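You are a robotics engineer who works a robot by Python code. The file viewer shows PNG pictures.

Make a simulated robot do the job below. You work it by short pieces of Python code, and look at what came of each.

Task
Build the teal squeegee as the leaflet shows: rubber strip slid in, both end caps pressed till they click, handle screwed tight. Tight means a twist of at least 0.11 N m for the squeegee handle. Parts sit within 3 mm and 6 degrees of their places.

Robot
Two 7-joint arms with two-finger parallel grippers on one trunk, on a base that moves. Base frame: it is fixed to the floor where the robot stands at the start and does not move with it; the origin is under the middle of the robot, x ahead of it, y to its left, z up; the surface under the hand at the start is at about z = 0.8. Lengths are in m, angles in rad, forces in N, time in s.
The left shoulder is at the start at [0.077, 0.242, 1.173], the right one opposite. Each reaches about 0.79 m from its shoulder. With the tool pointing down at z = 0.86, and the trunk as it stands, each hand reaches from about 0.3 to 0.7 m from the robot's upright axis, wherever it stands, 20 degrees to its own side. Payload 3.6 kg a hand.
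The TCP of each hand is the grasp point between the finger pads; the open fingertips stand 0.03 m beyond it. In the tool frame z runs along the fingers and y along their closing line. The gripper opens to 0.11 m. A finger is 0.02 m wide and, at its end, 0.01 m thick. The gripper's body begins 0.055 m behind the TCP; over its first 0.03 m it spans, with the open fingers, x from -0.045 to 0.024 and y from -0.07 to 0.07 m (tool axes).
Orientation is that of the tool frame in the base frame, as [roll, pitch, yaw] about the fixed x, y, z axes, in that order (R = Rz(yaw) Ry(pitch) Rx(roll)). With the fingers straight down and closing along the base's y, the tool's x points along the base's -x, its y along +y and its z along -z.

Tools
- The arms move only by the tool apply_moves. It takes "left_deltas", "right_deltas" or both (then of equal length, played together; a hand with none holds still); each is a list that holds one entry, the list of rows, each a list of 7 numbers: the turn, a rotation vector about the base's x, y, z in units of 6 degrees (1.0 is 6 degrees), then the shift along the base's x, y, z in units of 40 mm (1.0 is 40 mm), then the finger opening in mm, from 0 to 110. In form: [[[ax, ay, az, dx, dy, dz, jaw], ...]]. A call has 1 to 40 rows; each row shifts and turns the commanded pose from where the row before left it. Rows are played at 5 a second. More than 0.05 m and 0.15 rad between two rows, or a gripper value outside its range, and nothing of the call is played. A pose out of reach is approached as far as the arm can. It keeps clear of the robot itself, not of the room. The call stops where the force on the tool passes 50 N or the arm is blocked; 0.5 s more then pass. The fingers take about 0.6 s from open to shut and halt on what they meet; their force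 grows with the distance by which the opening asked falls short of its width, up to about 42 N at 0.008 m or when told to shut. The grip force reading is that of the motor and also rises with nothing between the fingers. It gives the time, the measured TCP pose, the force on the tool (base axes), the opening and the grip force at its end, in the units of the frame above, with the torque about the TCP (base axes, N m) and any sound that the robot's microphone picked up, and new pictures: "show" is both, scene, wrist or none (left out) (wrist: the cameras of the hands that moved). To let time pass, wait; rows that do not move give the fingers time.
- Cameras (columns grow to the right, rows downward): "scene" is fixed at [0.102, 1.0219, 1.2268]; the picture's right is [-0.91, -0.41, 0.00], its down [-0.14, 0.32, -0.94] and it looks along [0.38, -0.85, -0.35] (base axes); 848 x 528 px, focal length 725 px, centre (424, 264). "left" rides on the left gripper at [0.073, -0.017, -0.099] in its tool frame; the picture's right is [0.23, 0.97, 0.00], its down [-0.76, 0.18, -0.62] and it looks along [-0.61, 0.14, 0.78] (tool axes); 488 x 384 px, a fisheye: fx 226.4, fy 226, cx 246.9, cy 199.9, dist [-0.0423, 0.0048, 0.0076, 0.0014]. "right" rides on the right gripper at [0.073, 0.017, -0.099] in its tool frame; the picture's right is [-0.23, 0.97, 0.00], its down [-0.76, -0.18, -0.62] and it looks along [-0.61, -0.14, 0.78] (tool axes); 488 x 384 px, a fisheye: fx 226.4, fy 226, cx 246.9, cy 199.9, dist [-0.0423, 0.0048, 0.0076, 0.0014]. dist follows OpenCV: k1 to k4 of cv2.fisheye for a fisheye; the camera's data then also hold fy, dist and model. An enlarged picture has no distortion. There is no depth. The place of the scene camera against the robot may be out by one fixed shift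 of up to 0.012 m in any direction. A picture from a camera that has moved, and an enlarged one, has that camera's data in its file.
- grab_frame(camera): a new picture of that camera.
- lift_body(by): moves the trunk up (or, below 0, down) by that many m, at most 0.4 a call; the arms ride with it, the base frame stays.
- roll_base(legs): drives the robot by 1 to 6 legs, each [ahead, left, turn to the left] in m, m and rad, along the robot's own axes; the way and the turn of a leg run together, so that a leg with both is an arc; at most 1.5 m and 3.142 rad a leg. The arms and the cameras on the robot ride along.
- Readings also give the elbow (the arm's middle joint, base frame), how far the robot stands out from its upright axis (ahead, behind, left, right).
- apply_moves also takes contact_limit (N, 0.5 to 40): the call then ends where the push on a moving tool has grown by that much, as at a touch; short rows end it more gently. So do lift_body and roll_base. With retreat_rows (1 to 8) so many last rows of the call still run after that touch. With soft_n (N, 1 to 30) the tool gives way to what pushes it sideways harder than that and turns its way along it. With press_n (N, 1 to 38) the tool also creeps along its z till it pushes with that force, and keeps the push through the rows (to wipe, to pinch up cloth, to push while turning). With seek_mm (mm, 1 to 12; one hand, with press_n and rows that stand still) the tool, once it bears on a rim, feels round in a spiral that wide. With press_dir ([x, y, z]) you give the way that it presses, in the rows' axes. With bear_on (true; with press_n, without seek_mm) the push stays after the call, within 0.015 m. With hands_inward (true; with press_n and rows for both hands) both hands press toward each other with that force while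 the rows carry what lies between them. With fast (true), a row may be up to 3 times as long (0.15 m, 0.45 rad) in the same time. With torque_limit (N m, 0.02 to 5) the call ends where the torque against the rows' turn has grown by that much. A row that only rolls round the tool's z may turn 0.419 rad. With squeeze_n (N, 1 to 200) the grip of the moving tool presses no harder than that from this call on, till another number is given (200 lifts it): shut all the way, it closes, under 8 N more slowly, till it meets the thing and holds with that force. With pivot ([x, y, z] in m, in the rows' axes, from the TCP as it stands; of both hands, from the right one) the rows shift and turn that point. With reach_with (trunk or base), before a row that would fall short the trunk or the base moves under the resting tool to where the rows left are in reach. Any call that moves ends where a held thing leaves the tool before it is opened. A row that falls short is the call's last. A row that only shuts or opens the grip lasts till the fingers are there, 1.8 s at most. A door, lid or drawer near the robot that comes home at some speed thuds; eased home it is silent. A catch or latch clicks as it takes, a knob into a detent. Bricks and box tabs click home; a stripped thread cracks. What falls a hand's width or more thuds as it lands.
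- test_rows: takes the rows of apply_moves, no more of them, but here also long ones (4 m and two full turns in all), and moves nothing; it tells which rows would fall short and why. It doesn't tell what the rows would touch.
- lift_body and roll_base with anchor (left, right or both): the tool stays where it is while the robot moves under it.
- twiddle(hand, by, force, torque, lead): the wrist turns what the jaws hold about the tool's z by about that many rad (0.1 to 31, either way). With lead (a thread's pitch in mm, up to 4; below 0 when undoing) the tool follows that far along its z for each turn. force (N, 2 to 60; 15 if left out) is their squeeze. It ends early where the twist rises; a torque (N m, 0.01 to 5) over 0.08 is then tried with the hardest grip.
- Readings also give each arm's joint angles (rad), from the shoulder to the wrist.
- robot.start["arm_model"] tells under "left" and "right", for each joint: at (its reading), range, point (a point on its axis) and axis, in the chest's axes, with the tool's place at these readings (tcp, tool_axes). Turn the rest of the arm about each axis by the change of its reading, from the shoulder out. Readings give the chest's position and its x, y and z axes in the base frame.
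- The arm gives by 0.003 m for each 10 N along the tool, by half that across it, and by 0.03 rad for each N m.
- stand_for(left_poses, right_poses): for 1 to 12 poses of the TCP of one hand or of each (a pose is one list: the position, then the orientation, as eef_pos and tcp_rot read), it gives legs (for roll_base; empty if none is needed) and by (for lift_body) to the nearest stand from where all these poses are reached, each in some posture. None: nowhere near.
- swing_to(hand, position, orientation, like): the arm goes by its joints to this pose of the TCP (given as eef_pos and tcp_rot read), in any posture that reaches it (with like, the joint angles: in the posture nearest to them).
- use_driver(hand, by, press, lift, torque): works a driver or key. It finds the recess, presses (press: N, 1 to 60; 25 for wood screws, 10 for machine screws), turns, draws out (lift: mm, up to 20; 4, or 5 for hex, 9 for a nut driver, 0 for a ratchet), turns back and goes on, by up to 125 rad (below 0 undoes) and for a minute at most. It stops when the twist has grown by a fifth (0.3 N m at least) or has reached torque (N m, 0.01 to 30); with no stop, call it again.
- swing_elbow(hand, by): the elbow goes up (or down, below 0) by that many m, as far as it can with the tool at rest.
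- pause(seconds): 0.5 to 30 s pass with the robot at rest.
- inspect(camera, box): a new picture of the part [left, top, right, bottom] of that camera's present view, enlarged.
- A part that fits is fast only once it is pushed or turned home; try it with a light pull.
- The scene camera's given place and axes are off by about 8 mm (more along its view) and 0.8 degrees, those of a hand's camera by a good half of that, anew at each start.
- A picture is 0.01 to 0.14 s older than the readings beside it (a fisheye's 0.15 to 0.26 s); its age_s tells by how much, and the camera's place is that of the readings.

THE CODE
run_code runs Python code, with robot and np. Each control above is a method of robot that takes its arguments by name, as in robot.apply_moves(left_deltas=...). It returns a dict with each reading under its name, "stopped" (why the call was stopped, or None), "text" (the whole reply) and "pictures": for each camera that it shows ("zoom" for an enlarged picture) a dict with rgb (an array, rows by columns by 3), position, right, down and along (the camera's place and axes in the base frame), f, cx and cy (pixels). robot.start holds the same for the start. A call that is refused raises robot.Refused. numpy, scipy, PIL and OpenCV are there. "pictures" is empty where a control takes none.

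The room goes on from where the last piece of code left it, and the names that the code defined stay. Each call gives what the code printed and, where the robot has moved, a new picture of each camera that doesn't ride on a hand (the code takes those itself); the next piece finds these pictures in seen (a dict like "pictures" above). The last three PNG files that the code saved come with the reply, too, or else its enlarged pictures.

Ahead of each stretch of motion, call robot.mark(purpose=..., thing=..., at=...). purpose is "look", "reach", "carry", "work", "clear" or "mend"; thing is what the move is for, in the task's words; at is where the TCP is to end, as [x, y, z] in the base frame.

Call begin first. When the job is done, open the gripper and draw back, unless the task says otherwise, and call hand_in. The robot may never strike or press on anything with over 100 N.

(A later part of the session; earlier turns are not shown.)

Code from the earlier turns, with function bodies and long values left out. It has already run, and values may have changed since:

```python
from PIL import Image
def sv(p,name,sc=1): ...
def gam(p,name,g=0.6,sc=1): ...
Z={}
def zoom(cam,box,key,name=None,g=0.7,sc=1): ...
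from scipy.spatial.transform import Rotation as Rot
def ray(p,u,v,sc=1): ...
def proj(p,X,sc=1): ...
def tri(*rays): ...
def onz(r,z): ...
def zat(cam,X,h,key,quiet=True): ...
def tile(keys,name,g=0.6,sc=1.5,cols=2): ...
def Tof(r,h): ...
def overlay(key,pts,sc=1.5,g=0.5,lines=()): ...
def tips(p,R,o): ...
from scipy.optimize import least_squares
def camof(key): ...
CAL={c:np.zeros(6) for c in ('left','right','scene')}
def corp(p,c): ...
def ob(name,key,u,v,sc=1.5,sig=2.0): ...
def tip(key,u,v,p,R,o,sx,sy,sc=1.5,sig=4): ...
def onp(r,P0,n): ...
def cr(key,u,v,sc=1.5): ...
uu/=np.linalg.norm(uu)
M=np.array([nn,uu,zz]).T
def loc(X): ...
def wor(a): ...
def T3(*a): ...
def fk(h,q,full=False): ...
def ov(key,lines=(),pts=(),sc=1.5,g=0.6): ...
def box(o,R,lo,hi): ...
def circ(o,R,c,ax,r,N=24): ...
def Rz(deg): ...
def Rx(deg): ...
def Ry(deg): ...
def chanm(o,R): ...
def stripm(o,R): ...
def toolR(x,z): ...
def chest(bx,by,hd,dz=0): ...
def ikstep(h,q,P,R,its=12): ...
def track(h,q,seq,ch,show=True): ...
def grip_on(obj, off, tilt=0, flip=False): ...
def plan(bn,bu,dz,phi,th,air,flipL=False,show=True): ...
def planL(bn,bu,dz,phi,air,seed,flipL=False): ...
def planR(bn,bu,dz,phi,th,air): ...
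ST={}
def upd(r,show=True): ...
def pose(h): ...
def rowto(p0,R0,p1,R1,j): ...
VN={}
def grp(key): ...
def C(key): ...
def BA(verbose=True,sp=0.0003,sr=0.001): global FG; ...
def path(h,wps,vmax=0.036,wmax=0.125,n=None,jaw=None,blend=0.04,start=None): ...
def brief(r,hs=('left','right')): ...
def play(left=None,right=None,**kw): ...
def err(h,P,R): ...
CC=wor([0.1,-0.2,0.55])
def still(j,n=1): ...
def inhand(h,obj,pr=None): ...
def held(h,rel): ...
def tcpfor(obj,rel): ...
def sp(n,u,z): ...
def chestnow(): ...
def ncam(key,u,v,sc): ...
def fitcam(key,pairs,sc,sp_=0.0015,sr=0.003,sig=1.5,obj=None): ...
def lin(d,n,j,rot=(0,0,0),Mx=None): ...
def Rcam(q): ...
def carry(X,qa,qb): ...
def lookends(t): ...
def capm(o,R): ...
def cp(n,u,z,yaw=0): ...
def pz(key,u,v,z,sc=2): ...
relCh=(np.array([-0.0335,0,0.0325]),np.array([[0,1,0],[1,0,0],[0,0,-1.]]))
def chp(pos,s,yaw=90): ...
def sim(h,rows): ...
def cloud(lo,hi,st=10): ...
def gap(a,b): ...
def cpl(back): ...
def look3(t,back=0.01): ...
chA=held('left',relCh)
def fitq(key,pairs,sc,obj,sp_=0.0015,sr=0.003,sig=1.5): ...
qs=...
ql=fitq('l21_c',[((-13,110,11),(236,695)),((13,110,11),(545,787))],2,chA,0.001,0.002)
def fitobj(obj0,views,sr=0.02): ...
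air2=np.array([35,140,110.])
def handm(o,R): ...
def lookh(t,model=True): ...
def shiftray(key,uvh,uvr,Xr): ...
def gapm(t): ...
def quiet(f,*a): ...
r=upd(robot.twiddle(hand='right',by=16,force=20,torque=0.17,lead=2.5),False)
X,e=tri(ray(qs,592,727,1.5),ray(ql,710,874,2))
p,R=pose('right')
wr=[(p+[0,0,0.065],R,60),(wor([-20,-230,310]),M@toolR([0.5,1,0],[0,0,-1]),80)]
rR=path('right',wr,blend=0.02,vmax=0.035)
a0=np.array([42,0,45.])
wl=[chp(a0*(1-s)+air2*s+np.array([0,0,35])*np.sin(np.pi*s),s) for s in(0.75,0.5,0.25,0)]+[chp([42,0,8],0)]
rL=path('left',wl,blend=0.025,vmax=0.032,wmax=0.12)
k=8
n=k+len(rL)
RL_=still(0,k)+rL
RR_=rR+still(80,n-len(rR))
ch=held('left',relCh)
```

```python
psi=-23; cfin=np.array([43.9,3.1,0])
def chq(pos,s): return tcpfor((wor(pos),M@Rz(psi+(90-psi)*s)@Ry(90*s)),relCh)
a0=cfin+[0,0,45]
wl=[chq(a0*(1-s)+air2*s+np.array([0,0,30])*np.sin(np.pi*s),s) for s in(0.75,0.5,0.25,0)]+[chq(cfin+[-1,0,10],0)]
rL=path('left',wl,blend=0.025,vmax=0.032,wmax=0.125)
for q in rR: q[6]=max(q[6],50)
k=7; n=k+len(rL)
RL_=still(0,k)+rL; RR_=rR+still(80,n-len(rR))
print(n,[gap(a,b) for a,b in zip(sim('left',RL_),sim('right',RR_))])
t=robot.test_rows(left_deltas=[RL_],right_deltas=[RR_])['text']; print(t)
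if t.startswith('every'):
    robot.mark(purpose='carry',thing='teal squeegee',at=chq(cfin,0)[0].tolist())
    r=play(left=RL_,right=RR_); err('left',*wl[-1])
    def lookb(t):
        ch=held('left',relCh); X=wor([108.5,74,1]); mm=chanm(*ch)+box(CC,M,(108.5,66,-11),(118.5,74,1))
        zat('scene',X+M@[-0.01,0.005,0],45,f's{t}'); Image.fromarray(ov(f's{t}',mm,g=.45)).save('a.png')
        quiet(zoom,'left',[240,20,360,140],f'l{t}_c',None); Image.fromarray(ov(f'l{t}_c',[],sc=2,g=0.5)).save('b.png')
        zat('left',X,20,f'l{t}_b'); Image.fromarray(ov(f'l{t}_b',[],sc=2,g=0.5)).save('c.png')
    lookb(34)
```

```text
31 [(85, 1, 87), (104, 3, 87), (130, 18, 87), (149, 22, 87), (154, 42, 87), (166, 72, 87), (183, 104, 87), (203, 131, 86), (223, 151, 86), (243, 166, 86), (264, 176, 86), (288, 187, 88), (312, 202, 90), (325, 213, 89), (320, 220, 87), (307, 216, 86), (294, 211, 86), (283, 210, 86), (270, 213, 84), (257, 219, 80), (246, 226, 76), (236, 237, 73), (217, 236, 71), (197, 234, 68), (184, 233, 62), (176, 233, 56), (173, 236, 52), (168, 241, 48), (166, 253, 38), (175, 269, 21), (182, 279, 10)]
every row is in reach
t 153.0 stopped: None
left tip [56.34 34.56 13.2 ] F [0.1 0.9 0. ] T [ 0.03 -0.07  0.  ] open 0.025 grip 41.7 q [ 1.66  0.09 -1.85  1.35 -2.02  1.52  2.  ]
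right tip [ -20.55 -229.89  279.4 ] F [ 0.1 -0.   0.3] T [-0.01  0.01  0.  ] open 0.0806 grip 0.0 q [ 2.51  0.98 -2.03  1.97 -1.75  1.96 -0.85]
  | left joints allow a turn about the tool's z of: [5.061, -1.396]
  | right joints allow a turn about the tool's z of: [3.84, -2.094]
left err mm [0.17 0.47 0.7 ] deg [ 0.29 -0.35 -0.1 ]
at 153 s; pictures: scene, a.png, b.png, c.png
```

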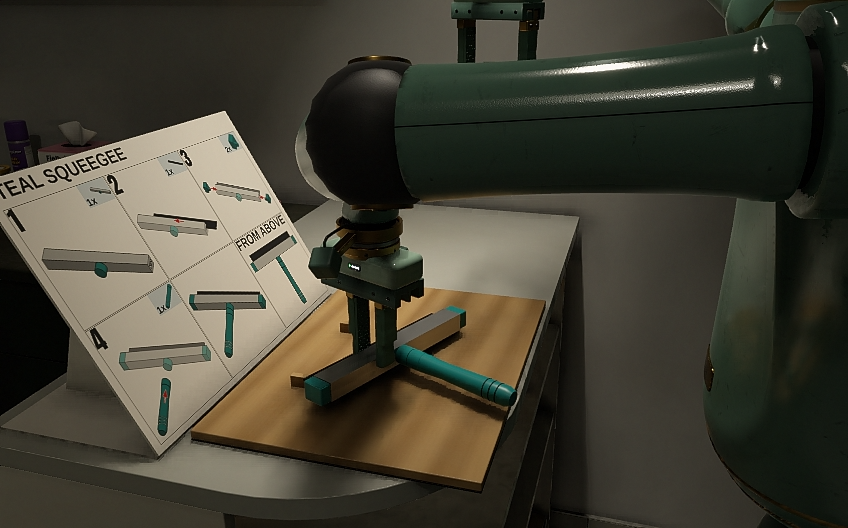

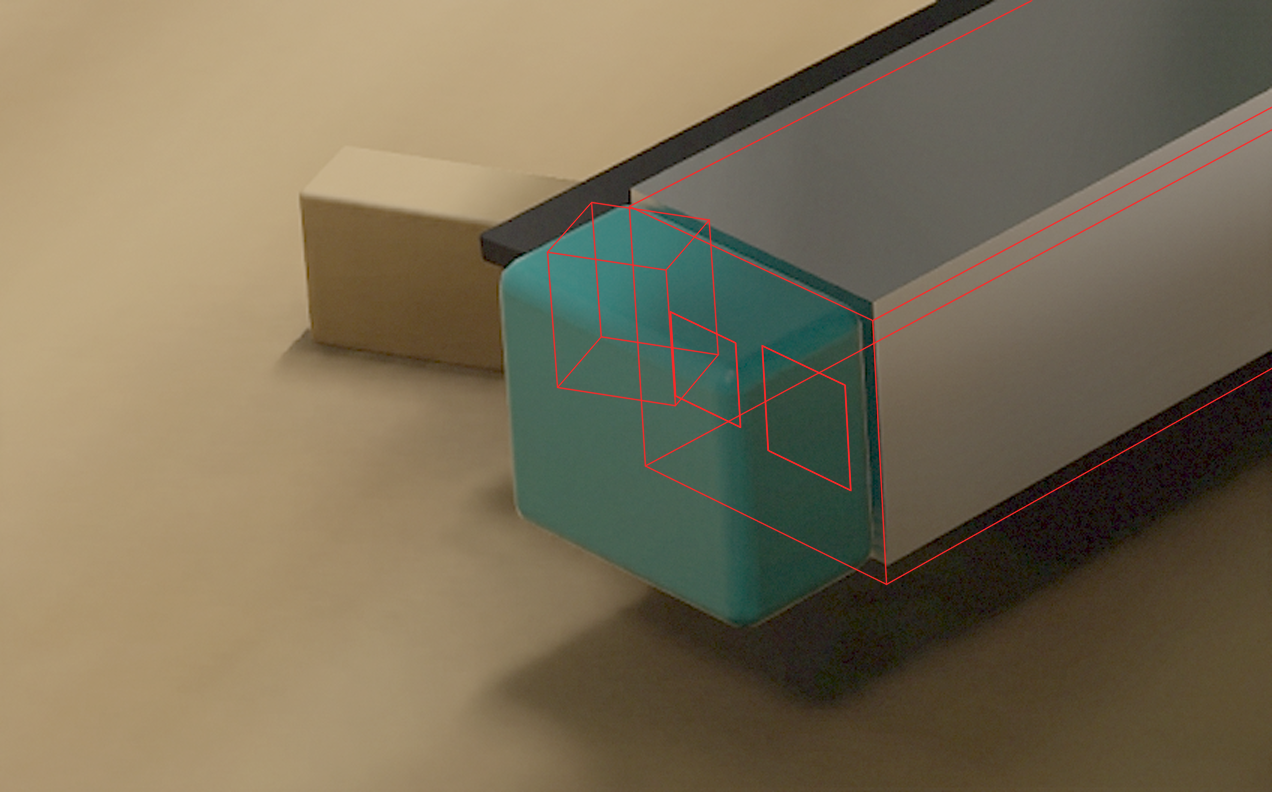

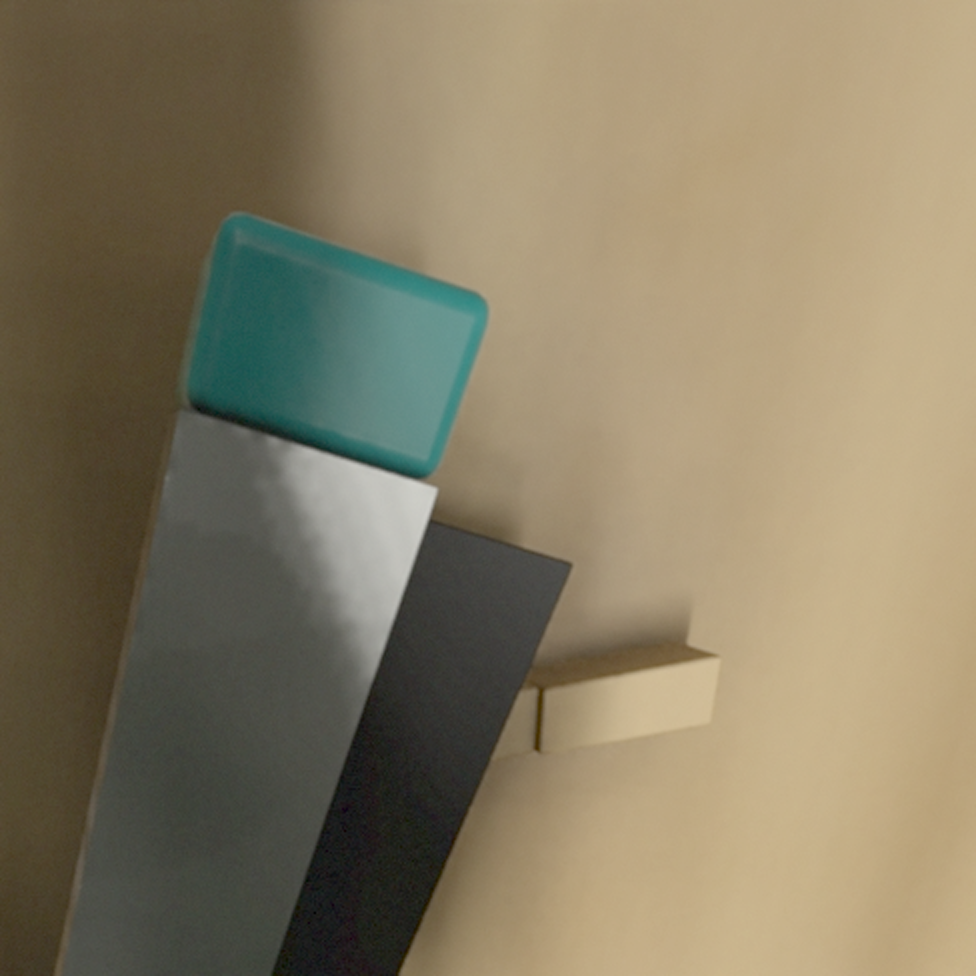

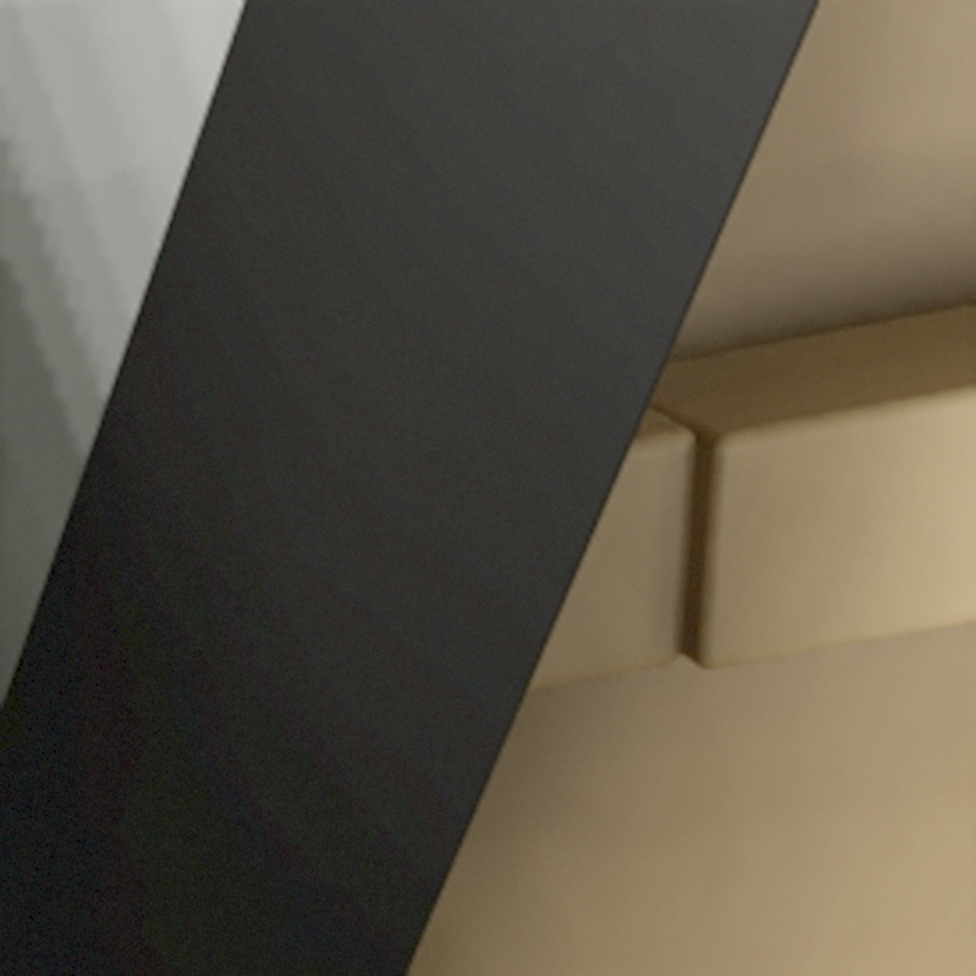

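```python
print('block far',pz('s34',313,342,-11,1.5),loc(onp(cr('s34',299,192),wor([0,73.8,0]),uu)),loc(onp(cr('s34',343,145),wor([0,65.8,0]),uu)))
print('block near',pz('s_strip',684,399,-11,1.5),loc(onp(cr('s_strip',677,293),wor([0,73.8,0]),uu)),loc(onp(cr('s_strip',711,255),wor([0,65.8,0]),uu)))
print('right block',[np.round(loc(onp(cr('s1_tips',*uv),wor([0,-66.2,0]),uu)),1).tolist() for uv in((160,465),(157,403),(104,397),(102,386),(106,458))])
fitcam('l34_c',[((140.2,73.8,3),(721,656)),((140.2,65.8,3),(710,723)),((140.2,73.8,-11),(687,645))],2)
print('step',pz('l34_c',540,686,3),pz('l34_c',538,752,3),pz('l34_b',695,430,1))
print('blade',T3(('s34',481,236),('l34_c',572,563,2)))
print('chan',T3(('s34',632,189),('l34_c',438,489,2)),T3(('s34',874,302),('l34_c',183,410,2)))
zb=T3(('s34',481,236),('l34_c',572,563,2))[0][2]
a,b=pz('l34_b',819,0,zb),pz('l34_b',406,975,zb); d=(a-b)/np.linalg.norm(a-b); nc=np.array([d[1],-d[0],0]); print(a,b,nc,np.degrees(np.arctan2(nc[1],nc[0])),'overlap',(a-np.array([108.3,73.8,1]))@nc)
```

```text
block far [139.9159  72.9899 -11.    ] [139.6001  73.8      2.8741] [139.7819  65.8      2.6806]
block near [108.3502  73.0994 -11.    ] [107.9674  73.8      1.1709] [108.0298  65.8      0.9352]
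right block [[108.1, -66.2, -10.5], [108.2, -66.2, 1.2], [117.8, -66.2, 1.0], [118.1, -66.2, 3.1], [117.9, -66.2, -10.5]]
fit [-0.      0.0025 -0.0035 -0.0003 -0.0013 -0.0023] [ 4.6  0.9  4.2  3.2 -9.4 -3.9]
step [117.4765  74.561    3.    ] [117.8025  66.6513   3.    ] [117.9018  74.0142   1.    ]
blade (array([117.14,  88.18,  10.53]), [0.5, 0.5])
chan (array([99.05, 98.5 , 22.96]), [0.5, 0.5]) (array([ 74.91, 109.04,  23.06]), [0.3, 0.3])
[117.7476  87.9543  10.53  ] [105.5261  59.542   10.53  ] [ 0.9186 -0.3951  0.    ] -23.274967368208234 overlap 3.085799628729213
at 153 s; pictures: none, as the robot has not moved
```

```python
def overlap(t,blk,bl_s,bl_l,e1,e2,chs,chl):
    fitcam(f'l{t}_c',list(zip([(139.8,73.4,3),(139.8,65.6,3),(118.1,73.4,3),(118.1,65.6,3)],blk)),2,sp_=0.001,sr=0.002)
    B=T3((f's{t}',*bl_s),(f'l{t}_c',*bl_l,2)); print('blade',B); zb=B[0][2]
    cs=[T3((f's{t}',*a),(f'l{t}_c',*b,2)) for a,b in zip(chs,chl)]; print('chan',cs,np.linalg.norm(cs[0][0]-cs[1][0]))
    a,b=pz(f'l{t}_b',*e1,zb),pz(f'l{t}_b',*e2,zb); d=(a-b)/np.linalg.norm(a-b); nc=np.array([d[1],-d[0],0])
    mid=(cs[0][0]+cs[1][0])/2
    print('yaw',np.degrees(np.arctan2(nc[1],nc[0])),'overlap',(a-np.array([108.2,73.4,1]))@nc,'edge n_c',(B[0]-mid)@nc,'blade top z_c',B[0][2]-mid[2]+11)
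overlap(34,[(721,656),(710,723),(541,686),(538,752)],(481,236),(572,563),(819,0),(406,975),[(632,189),(874,302)],[(438,489),(183,410)])
```

```text
fit [ 0.0009  0.0019 -0.0009 -0.0007  0.0014 -0.0003] [ 0.8 -2.8  0.6 -1.   0.2  2.  -1.4  2.4]
blade (array([117.77,  87.  ,   9.79]), [0.5, 0.5])
chan [(array([99.75, 97.2 , 22.16]), [0.5, 0.5]), (array([ 75.8 , 107.57,  22.1 ]), [0.5, 0.5])] 26.098716443534155
yaw -23.272998570478933 overlap 4.073391860192673 edge n_c 33.63319518887321 blade top z_c -1.3400000000000034
at 153 s; pictures: none, as the robot has not moved
```

```python
def joint(t,blk_l,blk_s,ch_l,ch_s,bl_l,bl_s,e1,e2,ch0=None):
    ch0=ch0 or held('left',relCh); qs=C(f's{t}')
    def un(x):
        return corp(Z[f'l{t}_c'],CAL['left']+x[:6]),(ch0[0]+x[6:9],Rot.from_rotvec(x[9:12]).as_matrix()@ch0[1]),np.r_[x[12:14],0]*1000,x[14:17]*1000+[33,107.8,-1]
    def f(x):
        q,(o,R),db,B=un(x); r=[]
        for X,uv in blk_l: r+=list((proj(q,wor(db+X),2)-uv)/1.5)
        for X,uv in blk_s: r+=list((proj(qs,wor(db+X),1.5)-uv)/2)
        for X,uv in ch_l+[(B,bl_l)]: r+=list((proj(q,o+R@np.array(X)/1000,2)-uv)/1.0)
        for X,uv in ch_s+[(B,bl_s)]: r+=list((proj(qs,o+R@np.array(X)/1000,1.5)-uv)/1.0)
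        r+=list((R.T@(q['position']-o)-camInCh)/0.0005) if camInCh is not None else []
        return np.r_[r,x[:3]/0.0015,x[3:6]/0.003,x[6:9]/0.003,x[9:12]/0.004,x[12:14]/0.0003]
    s=least_squares(f,np.zeros(17),x_scale=0.001); q,(o,R),db,B=un(s.x); VN[f'l{t}']=s.x[:6]
    print('res',np.round(s.fun,1)); print('chan',loc(o),np.degrees(Rot.from_matrix(M.T@R).as_rotvec()),'end z',loc(o+R@[0,0.11,0])[2],'db',db,'blade in chan',B)
    zb=loc(o+R@B/1000)[2]; a,b=pz(f'l{t}_b',*e1,zb),pz(f'l{t}_b',*e2,zb); d=(a-b)/np.linalg.norm(a-b); nc=np.array([d[1],-d[0],0])
    K=np.array([108.2,73.4,1])+db
    print('overlap',(a-K)@nc,'corner in chan',R.T@(wor(K)-o)*1000)
camInCh=chA[1].T@(ql['position']-chA[0]); print(camInCh)
BL=[(139.8,73.4,3),(139.8,65.6,3),(118.1,73.4,3),(118.1,65.6,3)]
blk_s=[((139.8,73.4,3),(299,192)),((139.8,65.6,3),(343,145)),((139.8,73.4,-11),(312,343))]
joint(34,list(zip(BL,[(721,656),(710,723),(541,686),(538,752)])),blk_s,[((13,110,11),(438,489)),((-13,110,11),(183,410))],[((13,110,11),(632,189)),((-13,110,11),(874,302)),((-13,110,-11),(886,566))],(572,563),(481,236),(819,0),(406,975))
```

```text
[-0.0179  0.1062  0.1356]
res [ 2.  -1.7  1.5 -0.4  1.7  0.6  0.2  1.1  1.3 -0.8  1.7 -1.1  1.4  2.3 -0.9  0.4 -0.5 -0.2 -1.8  0.4 -1.1 -0.6 -0.4  0.5  0.5 -0.3 -1.4 -0.4 -1.  -0.   1.9
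 -0.3  1.2 -0.2 -0.3  3.2 -1.3  0.4 -0.7 -0.1  0.4 -0.7  0.  -1.3  1.1]
chan [44.1563  1.4378 10.2666] [  0.4496  -0.4306 -23.1014] end z 11.27102679024028 db [-0.4008  0.3236  0.    ] blade in chan [ 33.4343 107.6892  -1.4484]
overlap 3.7675043360995684 corner in chan [ 30.1209  91.3711 -10.2748]
at 153 s; pictures: none, as the robot has not moved
```

```python
Mc=M@Rz(psi)
r=play(left=lin(Rz(psi)@[-1.7,0,-4],2,0,rot=[-0.4,0.4,0])+lin([0,0,-8],8,0),contact_limit=2.5)
lookb(35)
```

```text
t 155.7 stopped: stopped in row 10 (left hand): the force on the tool changed by as much as was asked; the commanded pose now lies on the row's line, as far along as the tool got
left tip [53.94 34.54  2.2 ] F [ 0.3  0.4 -0.9] T [ 0.07 -0.1   0.01] open 0.025 grip 41.7 q [ 1.64  0.09 -1.85  1.34 -2.03  1.5   2.  ]
right tip [ -20.55 -229.89  279.3 ] F [ 0.2 -0.7 -0.2] T [-0.   -0.03  0.02] open 0.0806 grip 0.0 q [ 2.51  0.98 -2.03  1.97 -1.75  1.96 -0.85]
  | left joints allow a turn about the tool's z of: [5.061, -1.047]
  | stopped in row 10 (left hand): the force on the tool changed by as much as was asked; the commanded pose now lies on the row's line, as far along as the tool got
at 156 s; pictures: scene, a.png, b.png, c.png
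```

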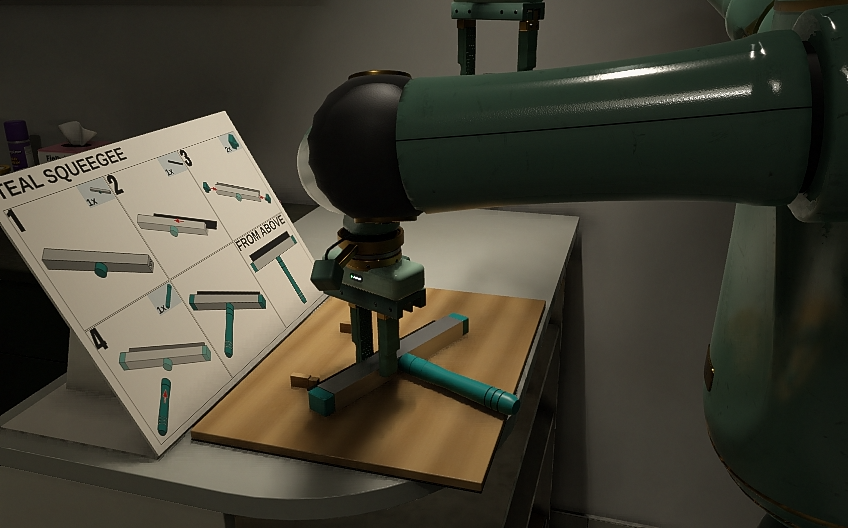

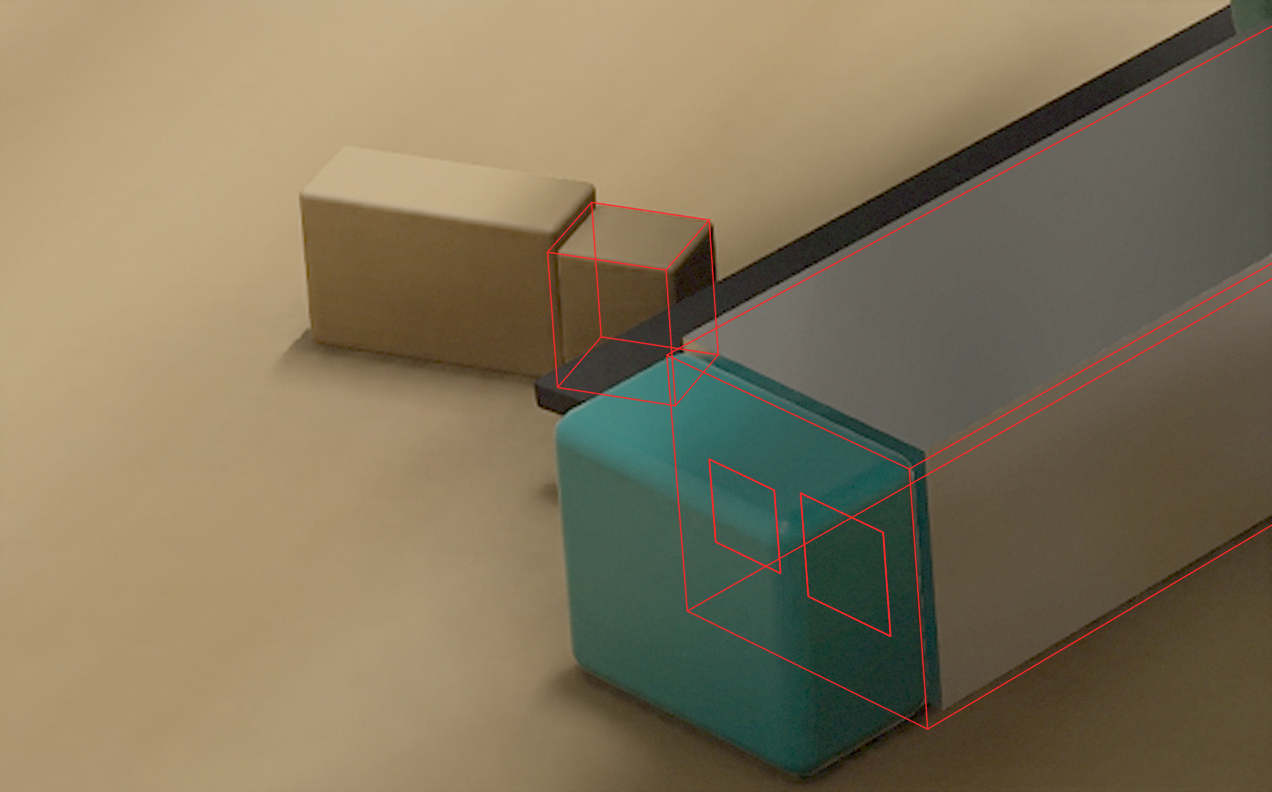

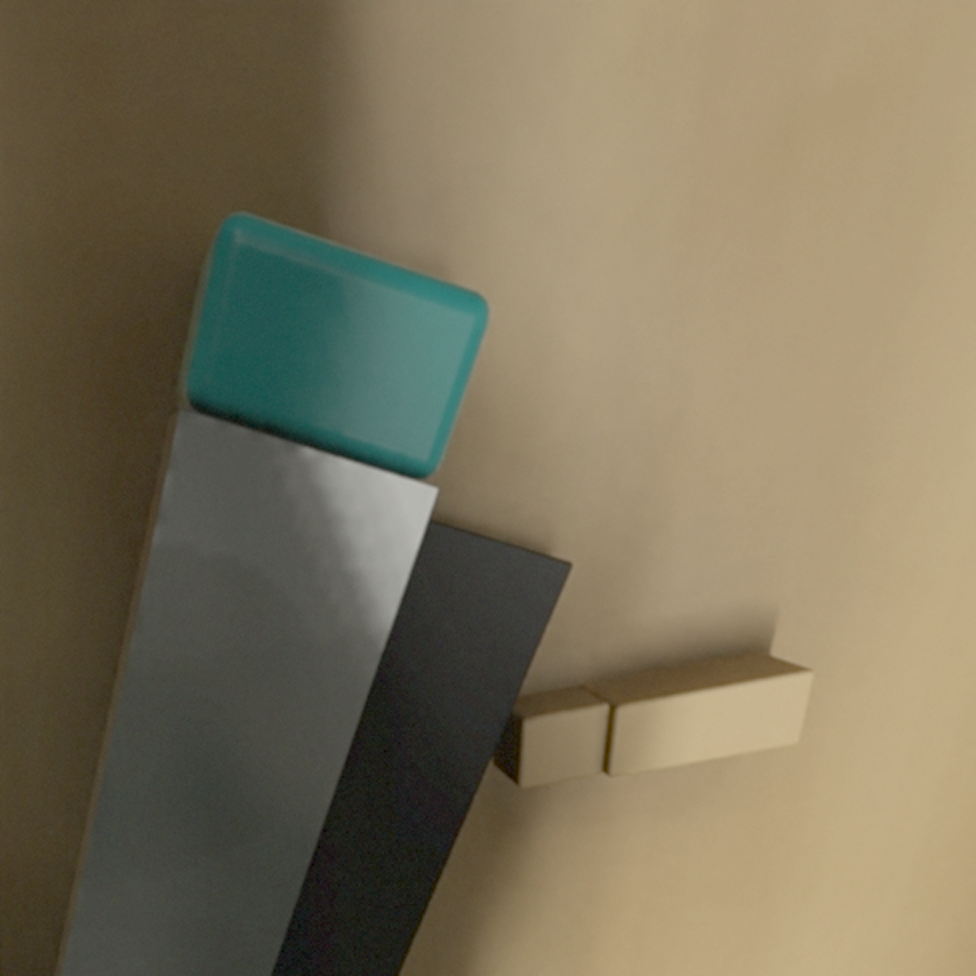

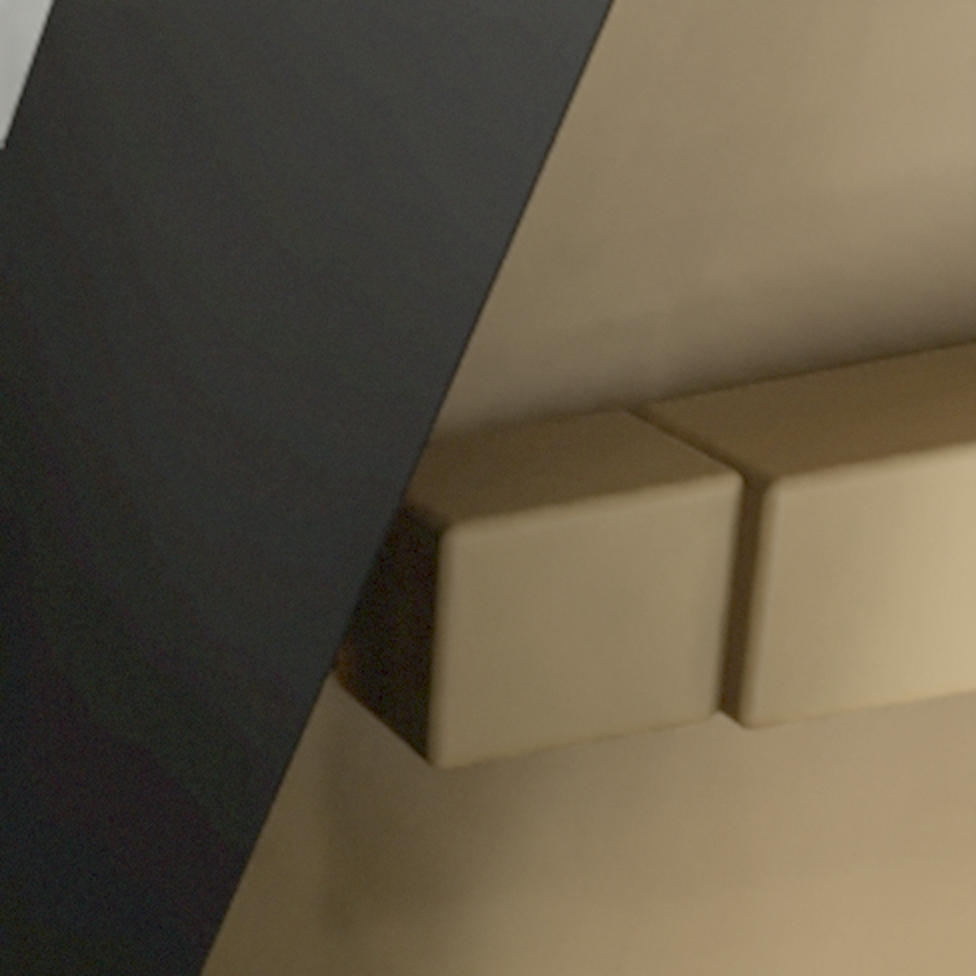

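```python
blk_l=list(zip(BL,[(814,671),(798,743),(613,706),(608,776)]))+[((108.2,73.4,1),(520,719)),((108.2,65.6,1),(518,787))]
joint(35,blk_l,blk_s+[((108.2,73.4,1),(672,270)),((108.2,65.6,1),(713,221)),((118.1,65.6,3),(596,184))],[((13,110,11),(438,489)),((-13,110,11),(183,410))],[((13,110,11),(683,336)),((-13,110,11),(925,451)),((-13,110,-11),(942,711))],(572,563),(534,382),(613,0),(201,975))
for k,uv,sc in(('l11_end',(1234-732,464),1.5),('l17_end',(505,450),1.5),('l21_c',(710,874),2),('l33_c',(720,877),2),('l35_c',(572,563),2)): print(k,ncam(k,*uv,sc))
zat('right',wor([40,-110,0]),22,'r35'); Image.fromarray(ov('r35',[],sc=2,g=0.45)).save('a.png')
```

```text
res [-0.2 -0.9 -0.4  0.3  1.6 -0.1 -0.6  0.5  1.6 -0.5 -0.1  0.1 -0.  -0.7  0.4 -1.   0.   2.4  0.3 -0.4  0.8 -0.3  0.3 -1.7  0.1  0.5 -1.  -0.  -0.2  0.  -0.6
  0.4 -0.3 -0.3  0.1 -0.2 -0.1 -0.  -0.3 -0.3  0.7 -1.   0.2 -0.9 -0.1  0.7 -1.  -0.2 -0.5  0.2  0.2 -0.7 -0.3 -0.7  1.4]
chan [39.9292  2.4415  0.6089] [ -0.2621   0.2456 -23.2251] end z 0.02507395071804641 db [-0.2122  0.4144  0.    ] blade in chan [ 33.3674 107.7361  -1.4773]
overlap -0.6530778898411395 corner in chan [34.3955 92.4239  0.9936]
l11_end [ 0.443  -0.6809]
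l17_end [ 0.4413 -0.6804]
l21_c [ 0.4486 -0.6786]
l33_c [ 0.4568 -0.6762]
l35_c [ 0.4469 -0.6768]
at 156 s; pictures: a.png
```

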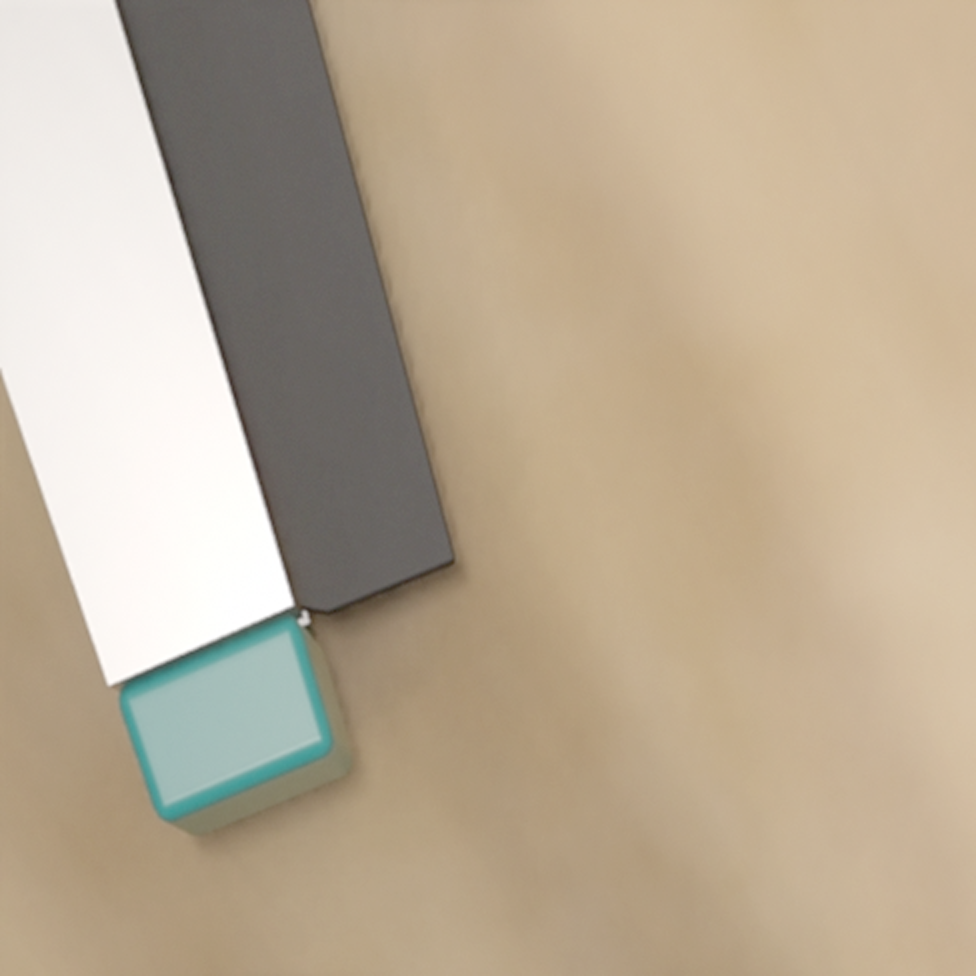

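```python
p,R=pose('left')
robot.mark(purpose='clear',thing='teal squeegee',at=(p+[0,0,0.17]).tolist())
r=play(left=lin([0,0,-0.8],1,0)+still(30,1)+still(44,1))
def lookc(t):
    zat('scene',wor([98.5,79,1]),45,f's{t}'); Image.fromarray(ov(f's{t}',[],g=.45)).save('a.png')
    quiet(zoom,'left',[240,20,360,140],f'l{t}_c',None); Image.fromarray(ov(f'l{t}_c',[],sc=2,g=0.5)).save('b.png')
    zat('right',wor([25,-105,0]),16,f'r{t}_e'); Image.fromarray(ov(f'r{t}_e',[],sc=2,g=0.45)).save('c.png')
lookc(36)
```

```text
t 156.9 stopped: None
left tip [54.81 33.66  1.4 ] F [ 0.1 -0.2 -0.8] T [-0.02  0.01 -0.02] open 0.0442 grip 0.0 q [ 1.64  0.09 -1.85  1.34 -2.03  1.5   2.  ]
right tip [ -20.65 -229.88  279.4 ] F [-0.2 -0.3  0.3] T [ 0.01 -0.02  0.01] open 0.0806 grip 0.0 q [ 2.51  0.98 -2.03  1.97 -1.75  1.96 -0.85]
  | left_mean force: [0.14, 0.33, 0.12]
  | right_mean force: [0.04, 0.1, 0.42]
  | left joints allow a turn about the tool's z of: [5.061, -1.047]
at 157 s; pictures: scene, a.png, b.png, c.png
```

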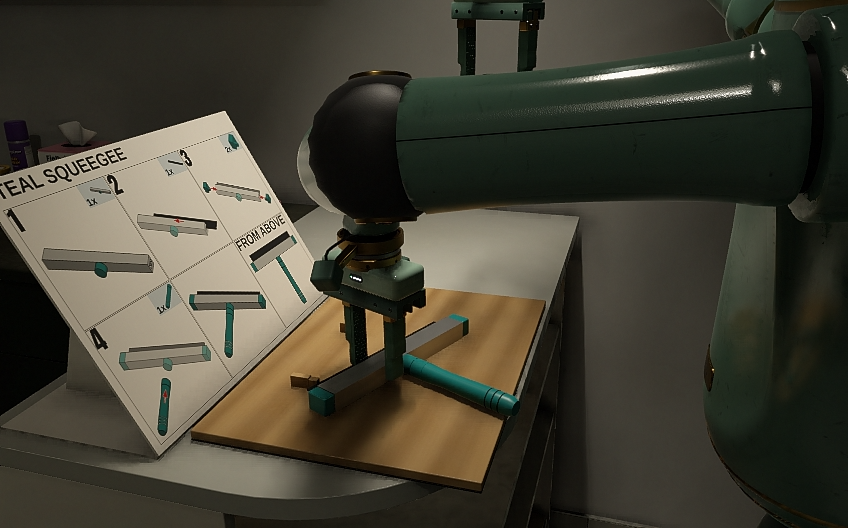

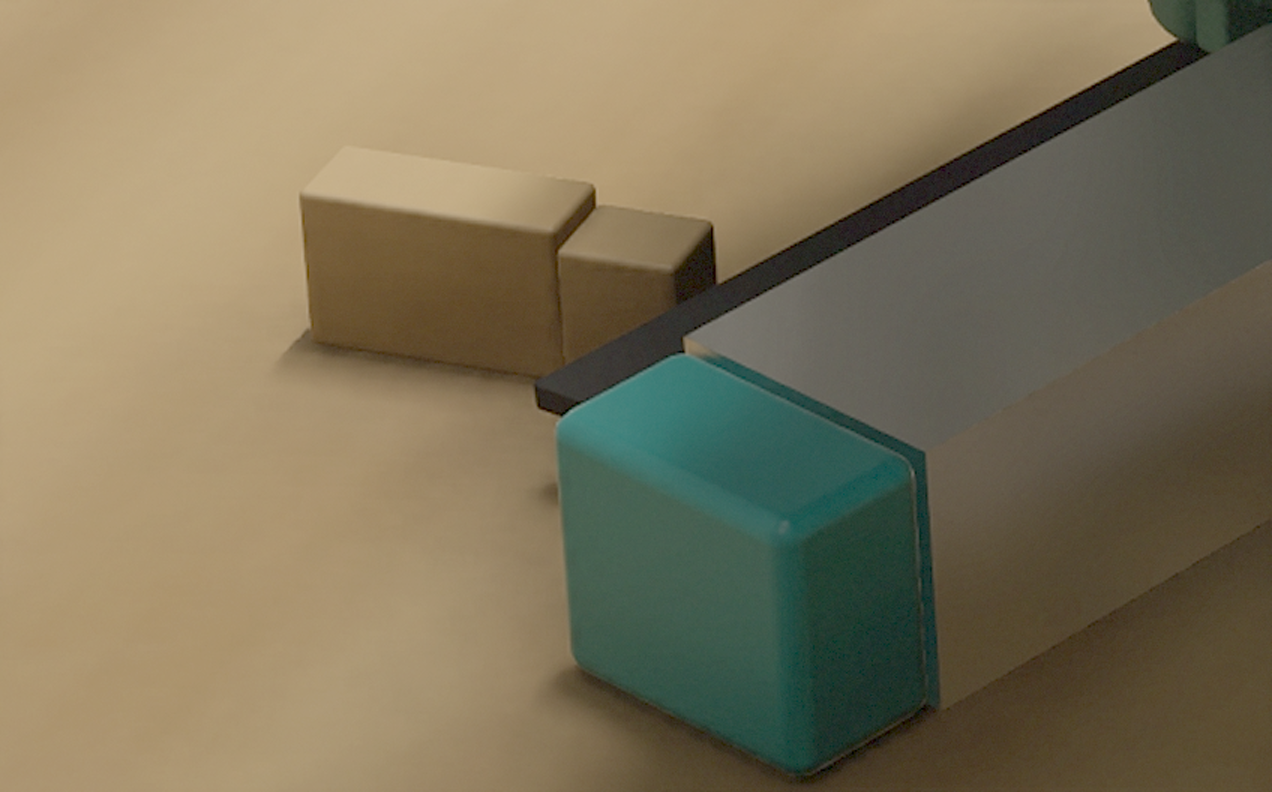

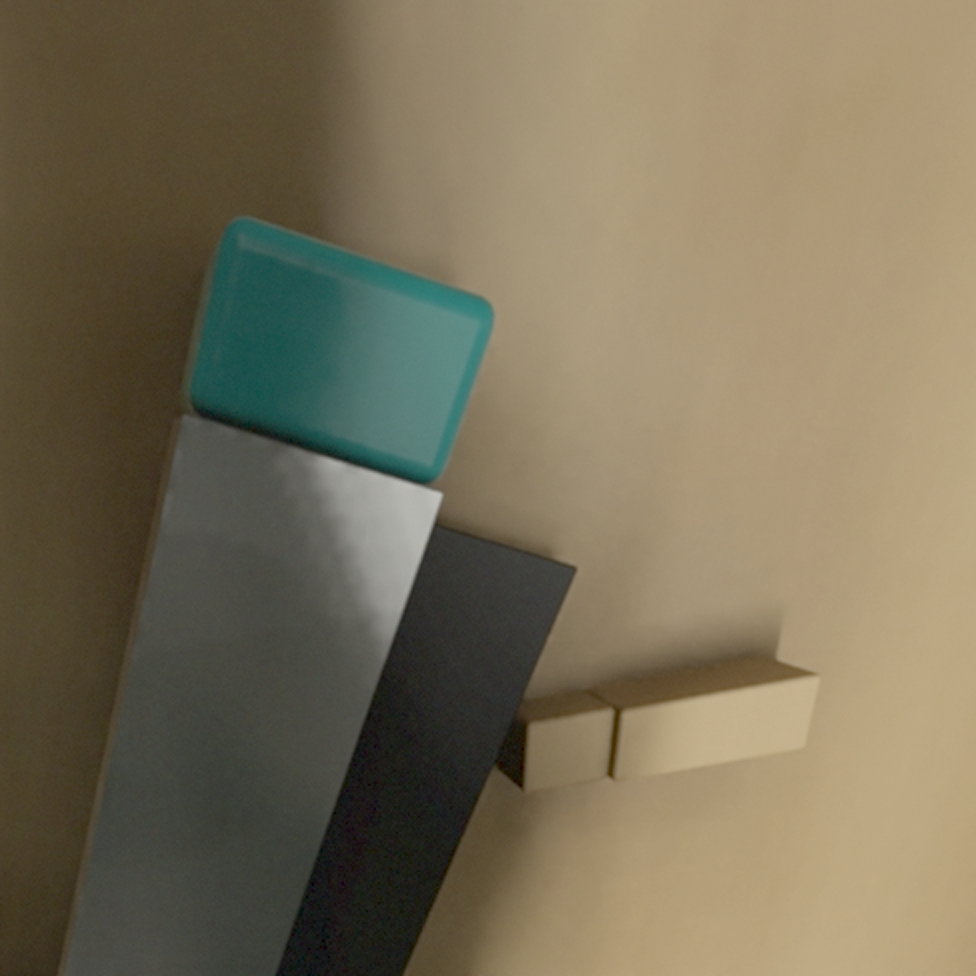

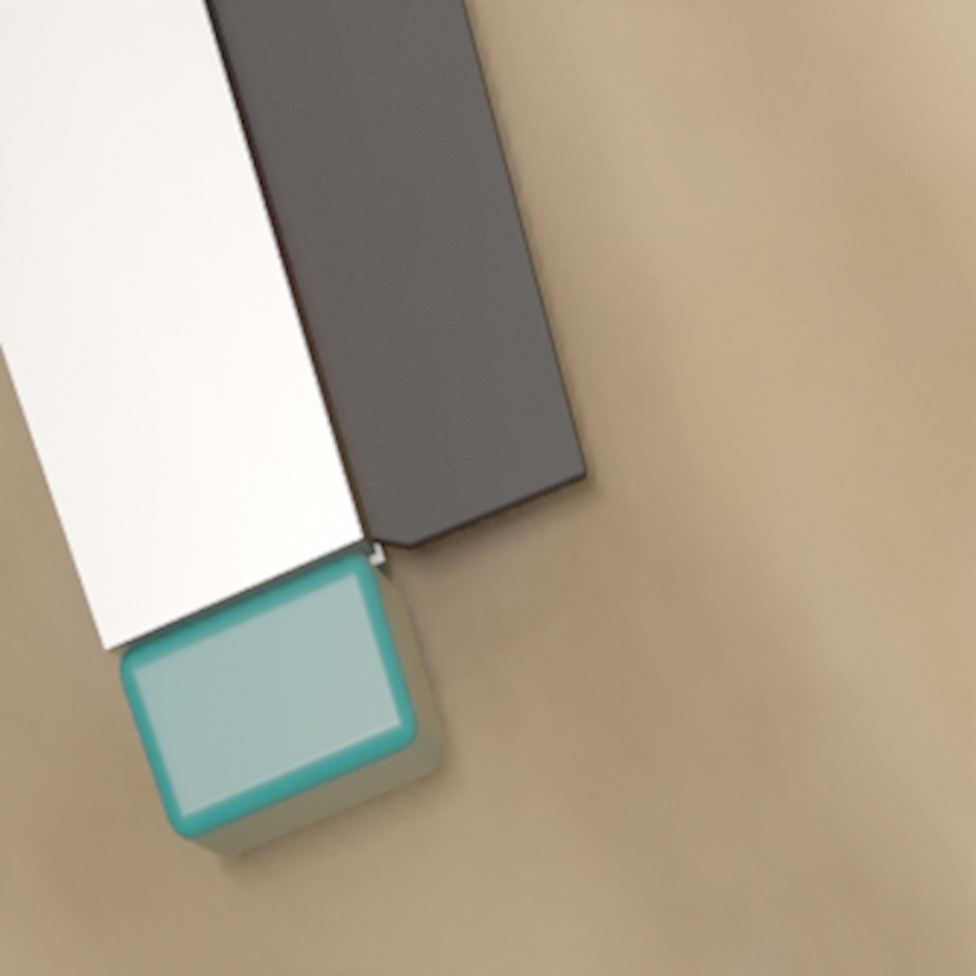

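```python
r=upd(robot.pause(seconds=6),False)
lookc(37)
def edge_y(key,x0,x1,y0,slope,hw=6,sign=-1):
    g=Z[key]['rgb'].astype(float).mean(2); out=[]
    for x in range(x0,x1):
        yc=int(round(y0+slope*(x-x0))); d=np.clip(sign*np.diff(g[yc-hw:yc+hw+1,x]),0,None)**2
        out.append(yc-hw+0.5+(d*np.arange(len(d))).sum()/d.sum()-slope*(x-x0))
    return np.mean(out)
for k in('s35','s36','s37'):
    print(k,Z[k]['cx'],Z[k]['cy'],Z[k]['f'],edge_y(k,490,560,187,-0.513),edge_y(k,680,750,86,-0.513),edge_y(k,490,560,207,-0.523,sign=1),edge_y(k,680,750,106,-0.523,sign=1))
```

```text
s35 1460.4 -923.2 6834.3 185.07178352260576 85.88078849121403 204.10029509270927 100.90631947931355
s36 1460.4 -923.2 6834.3 182.15060415604646 80.93699491636285 205.00867729279008 103.13894574938516
s37 1460.4 -923.2 6834.3 182.14371454945044 80.93057785708949 205.00995055020925 103.12514530413902
at 163 s; pictures: scene, a.png, b.png, c.png
```

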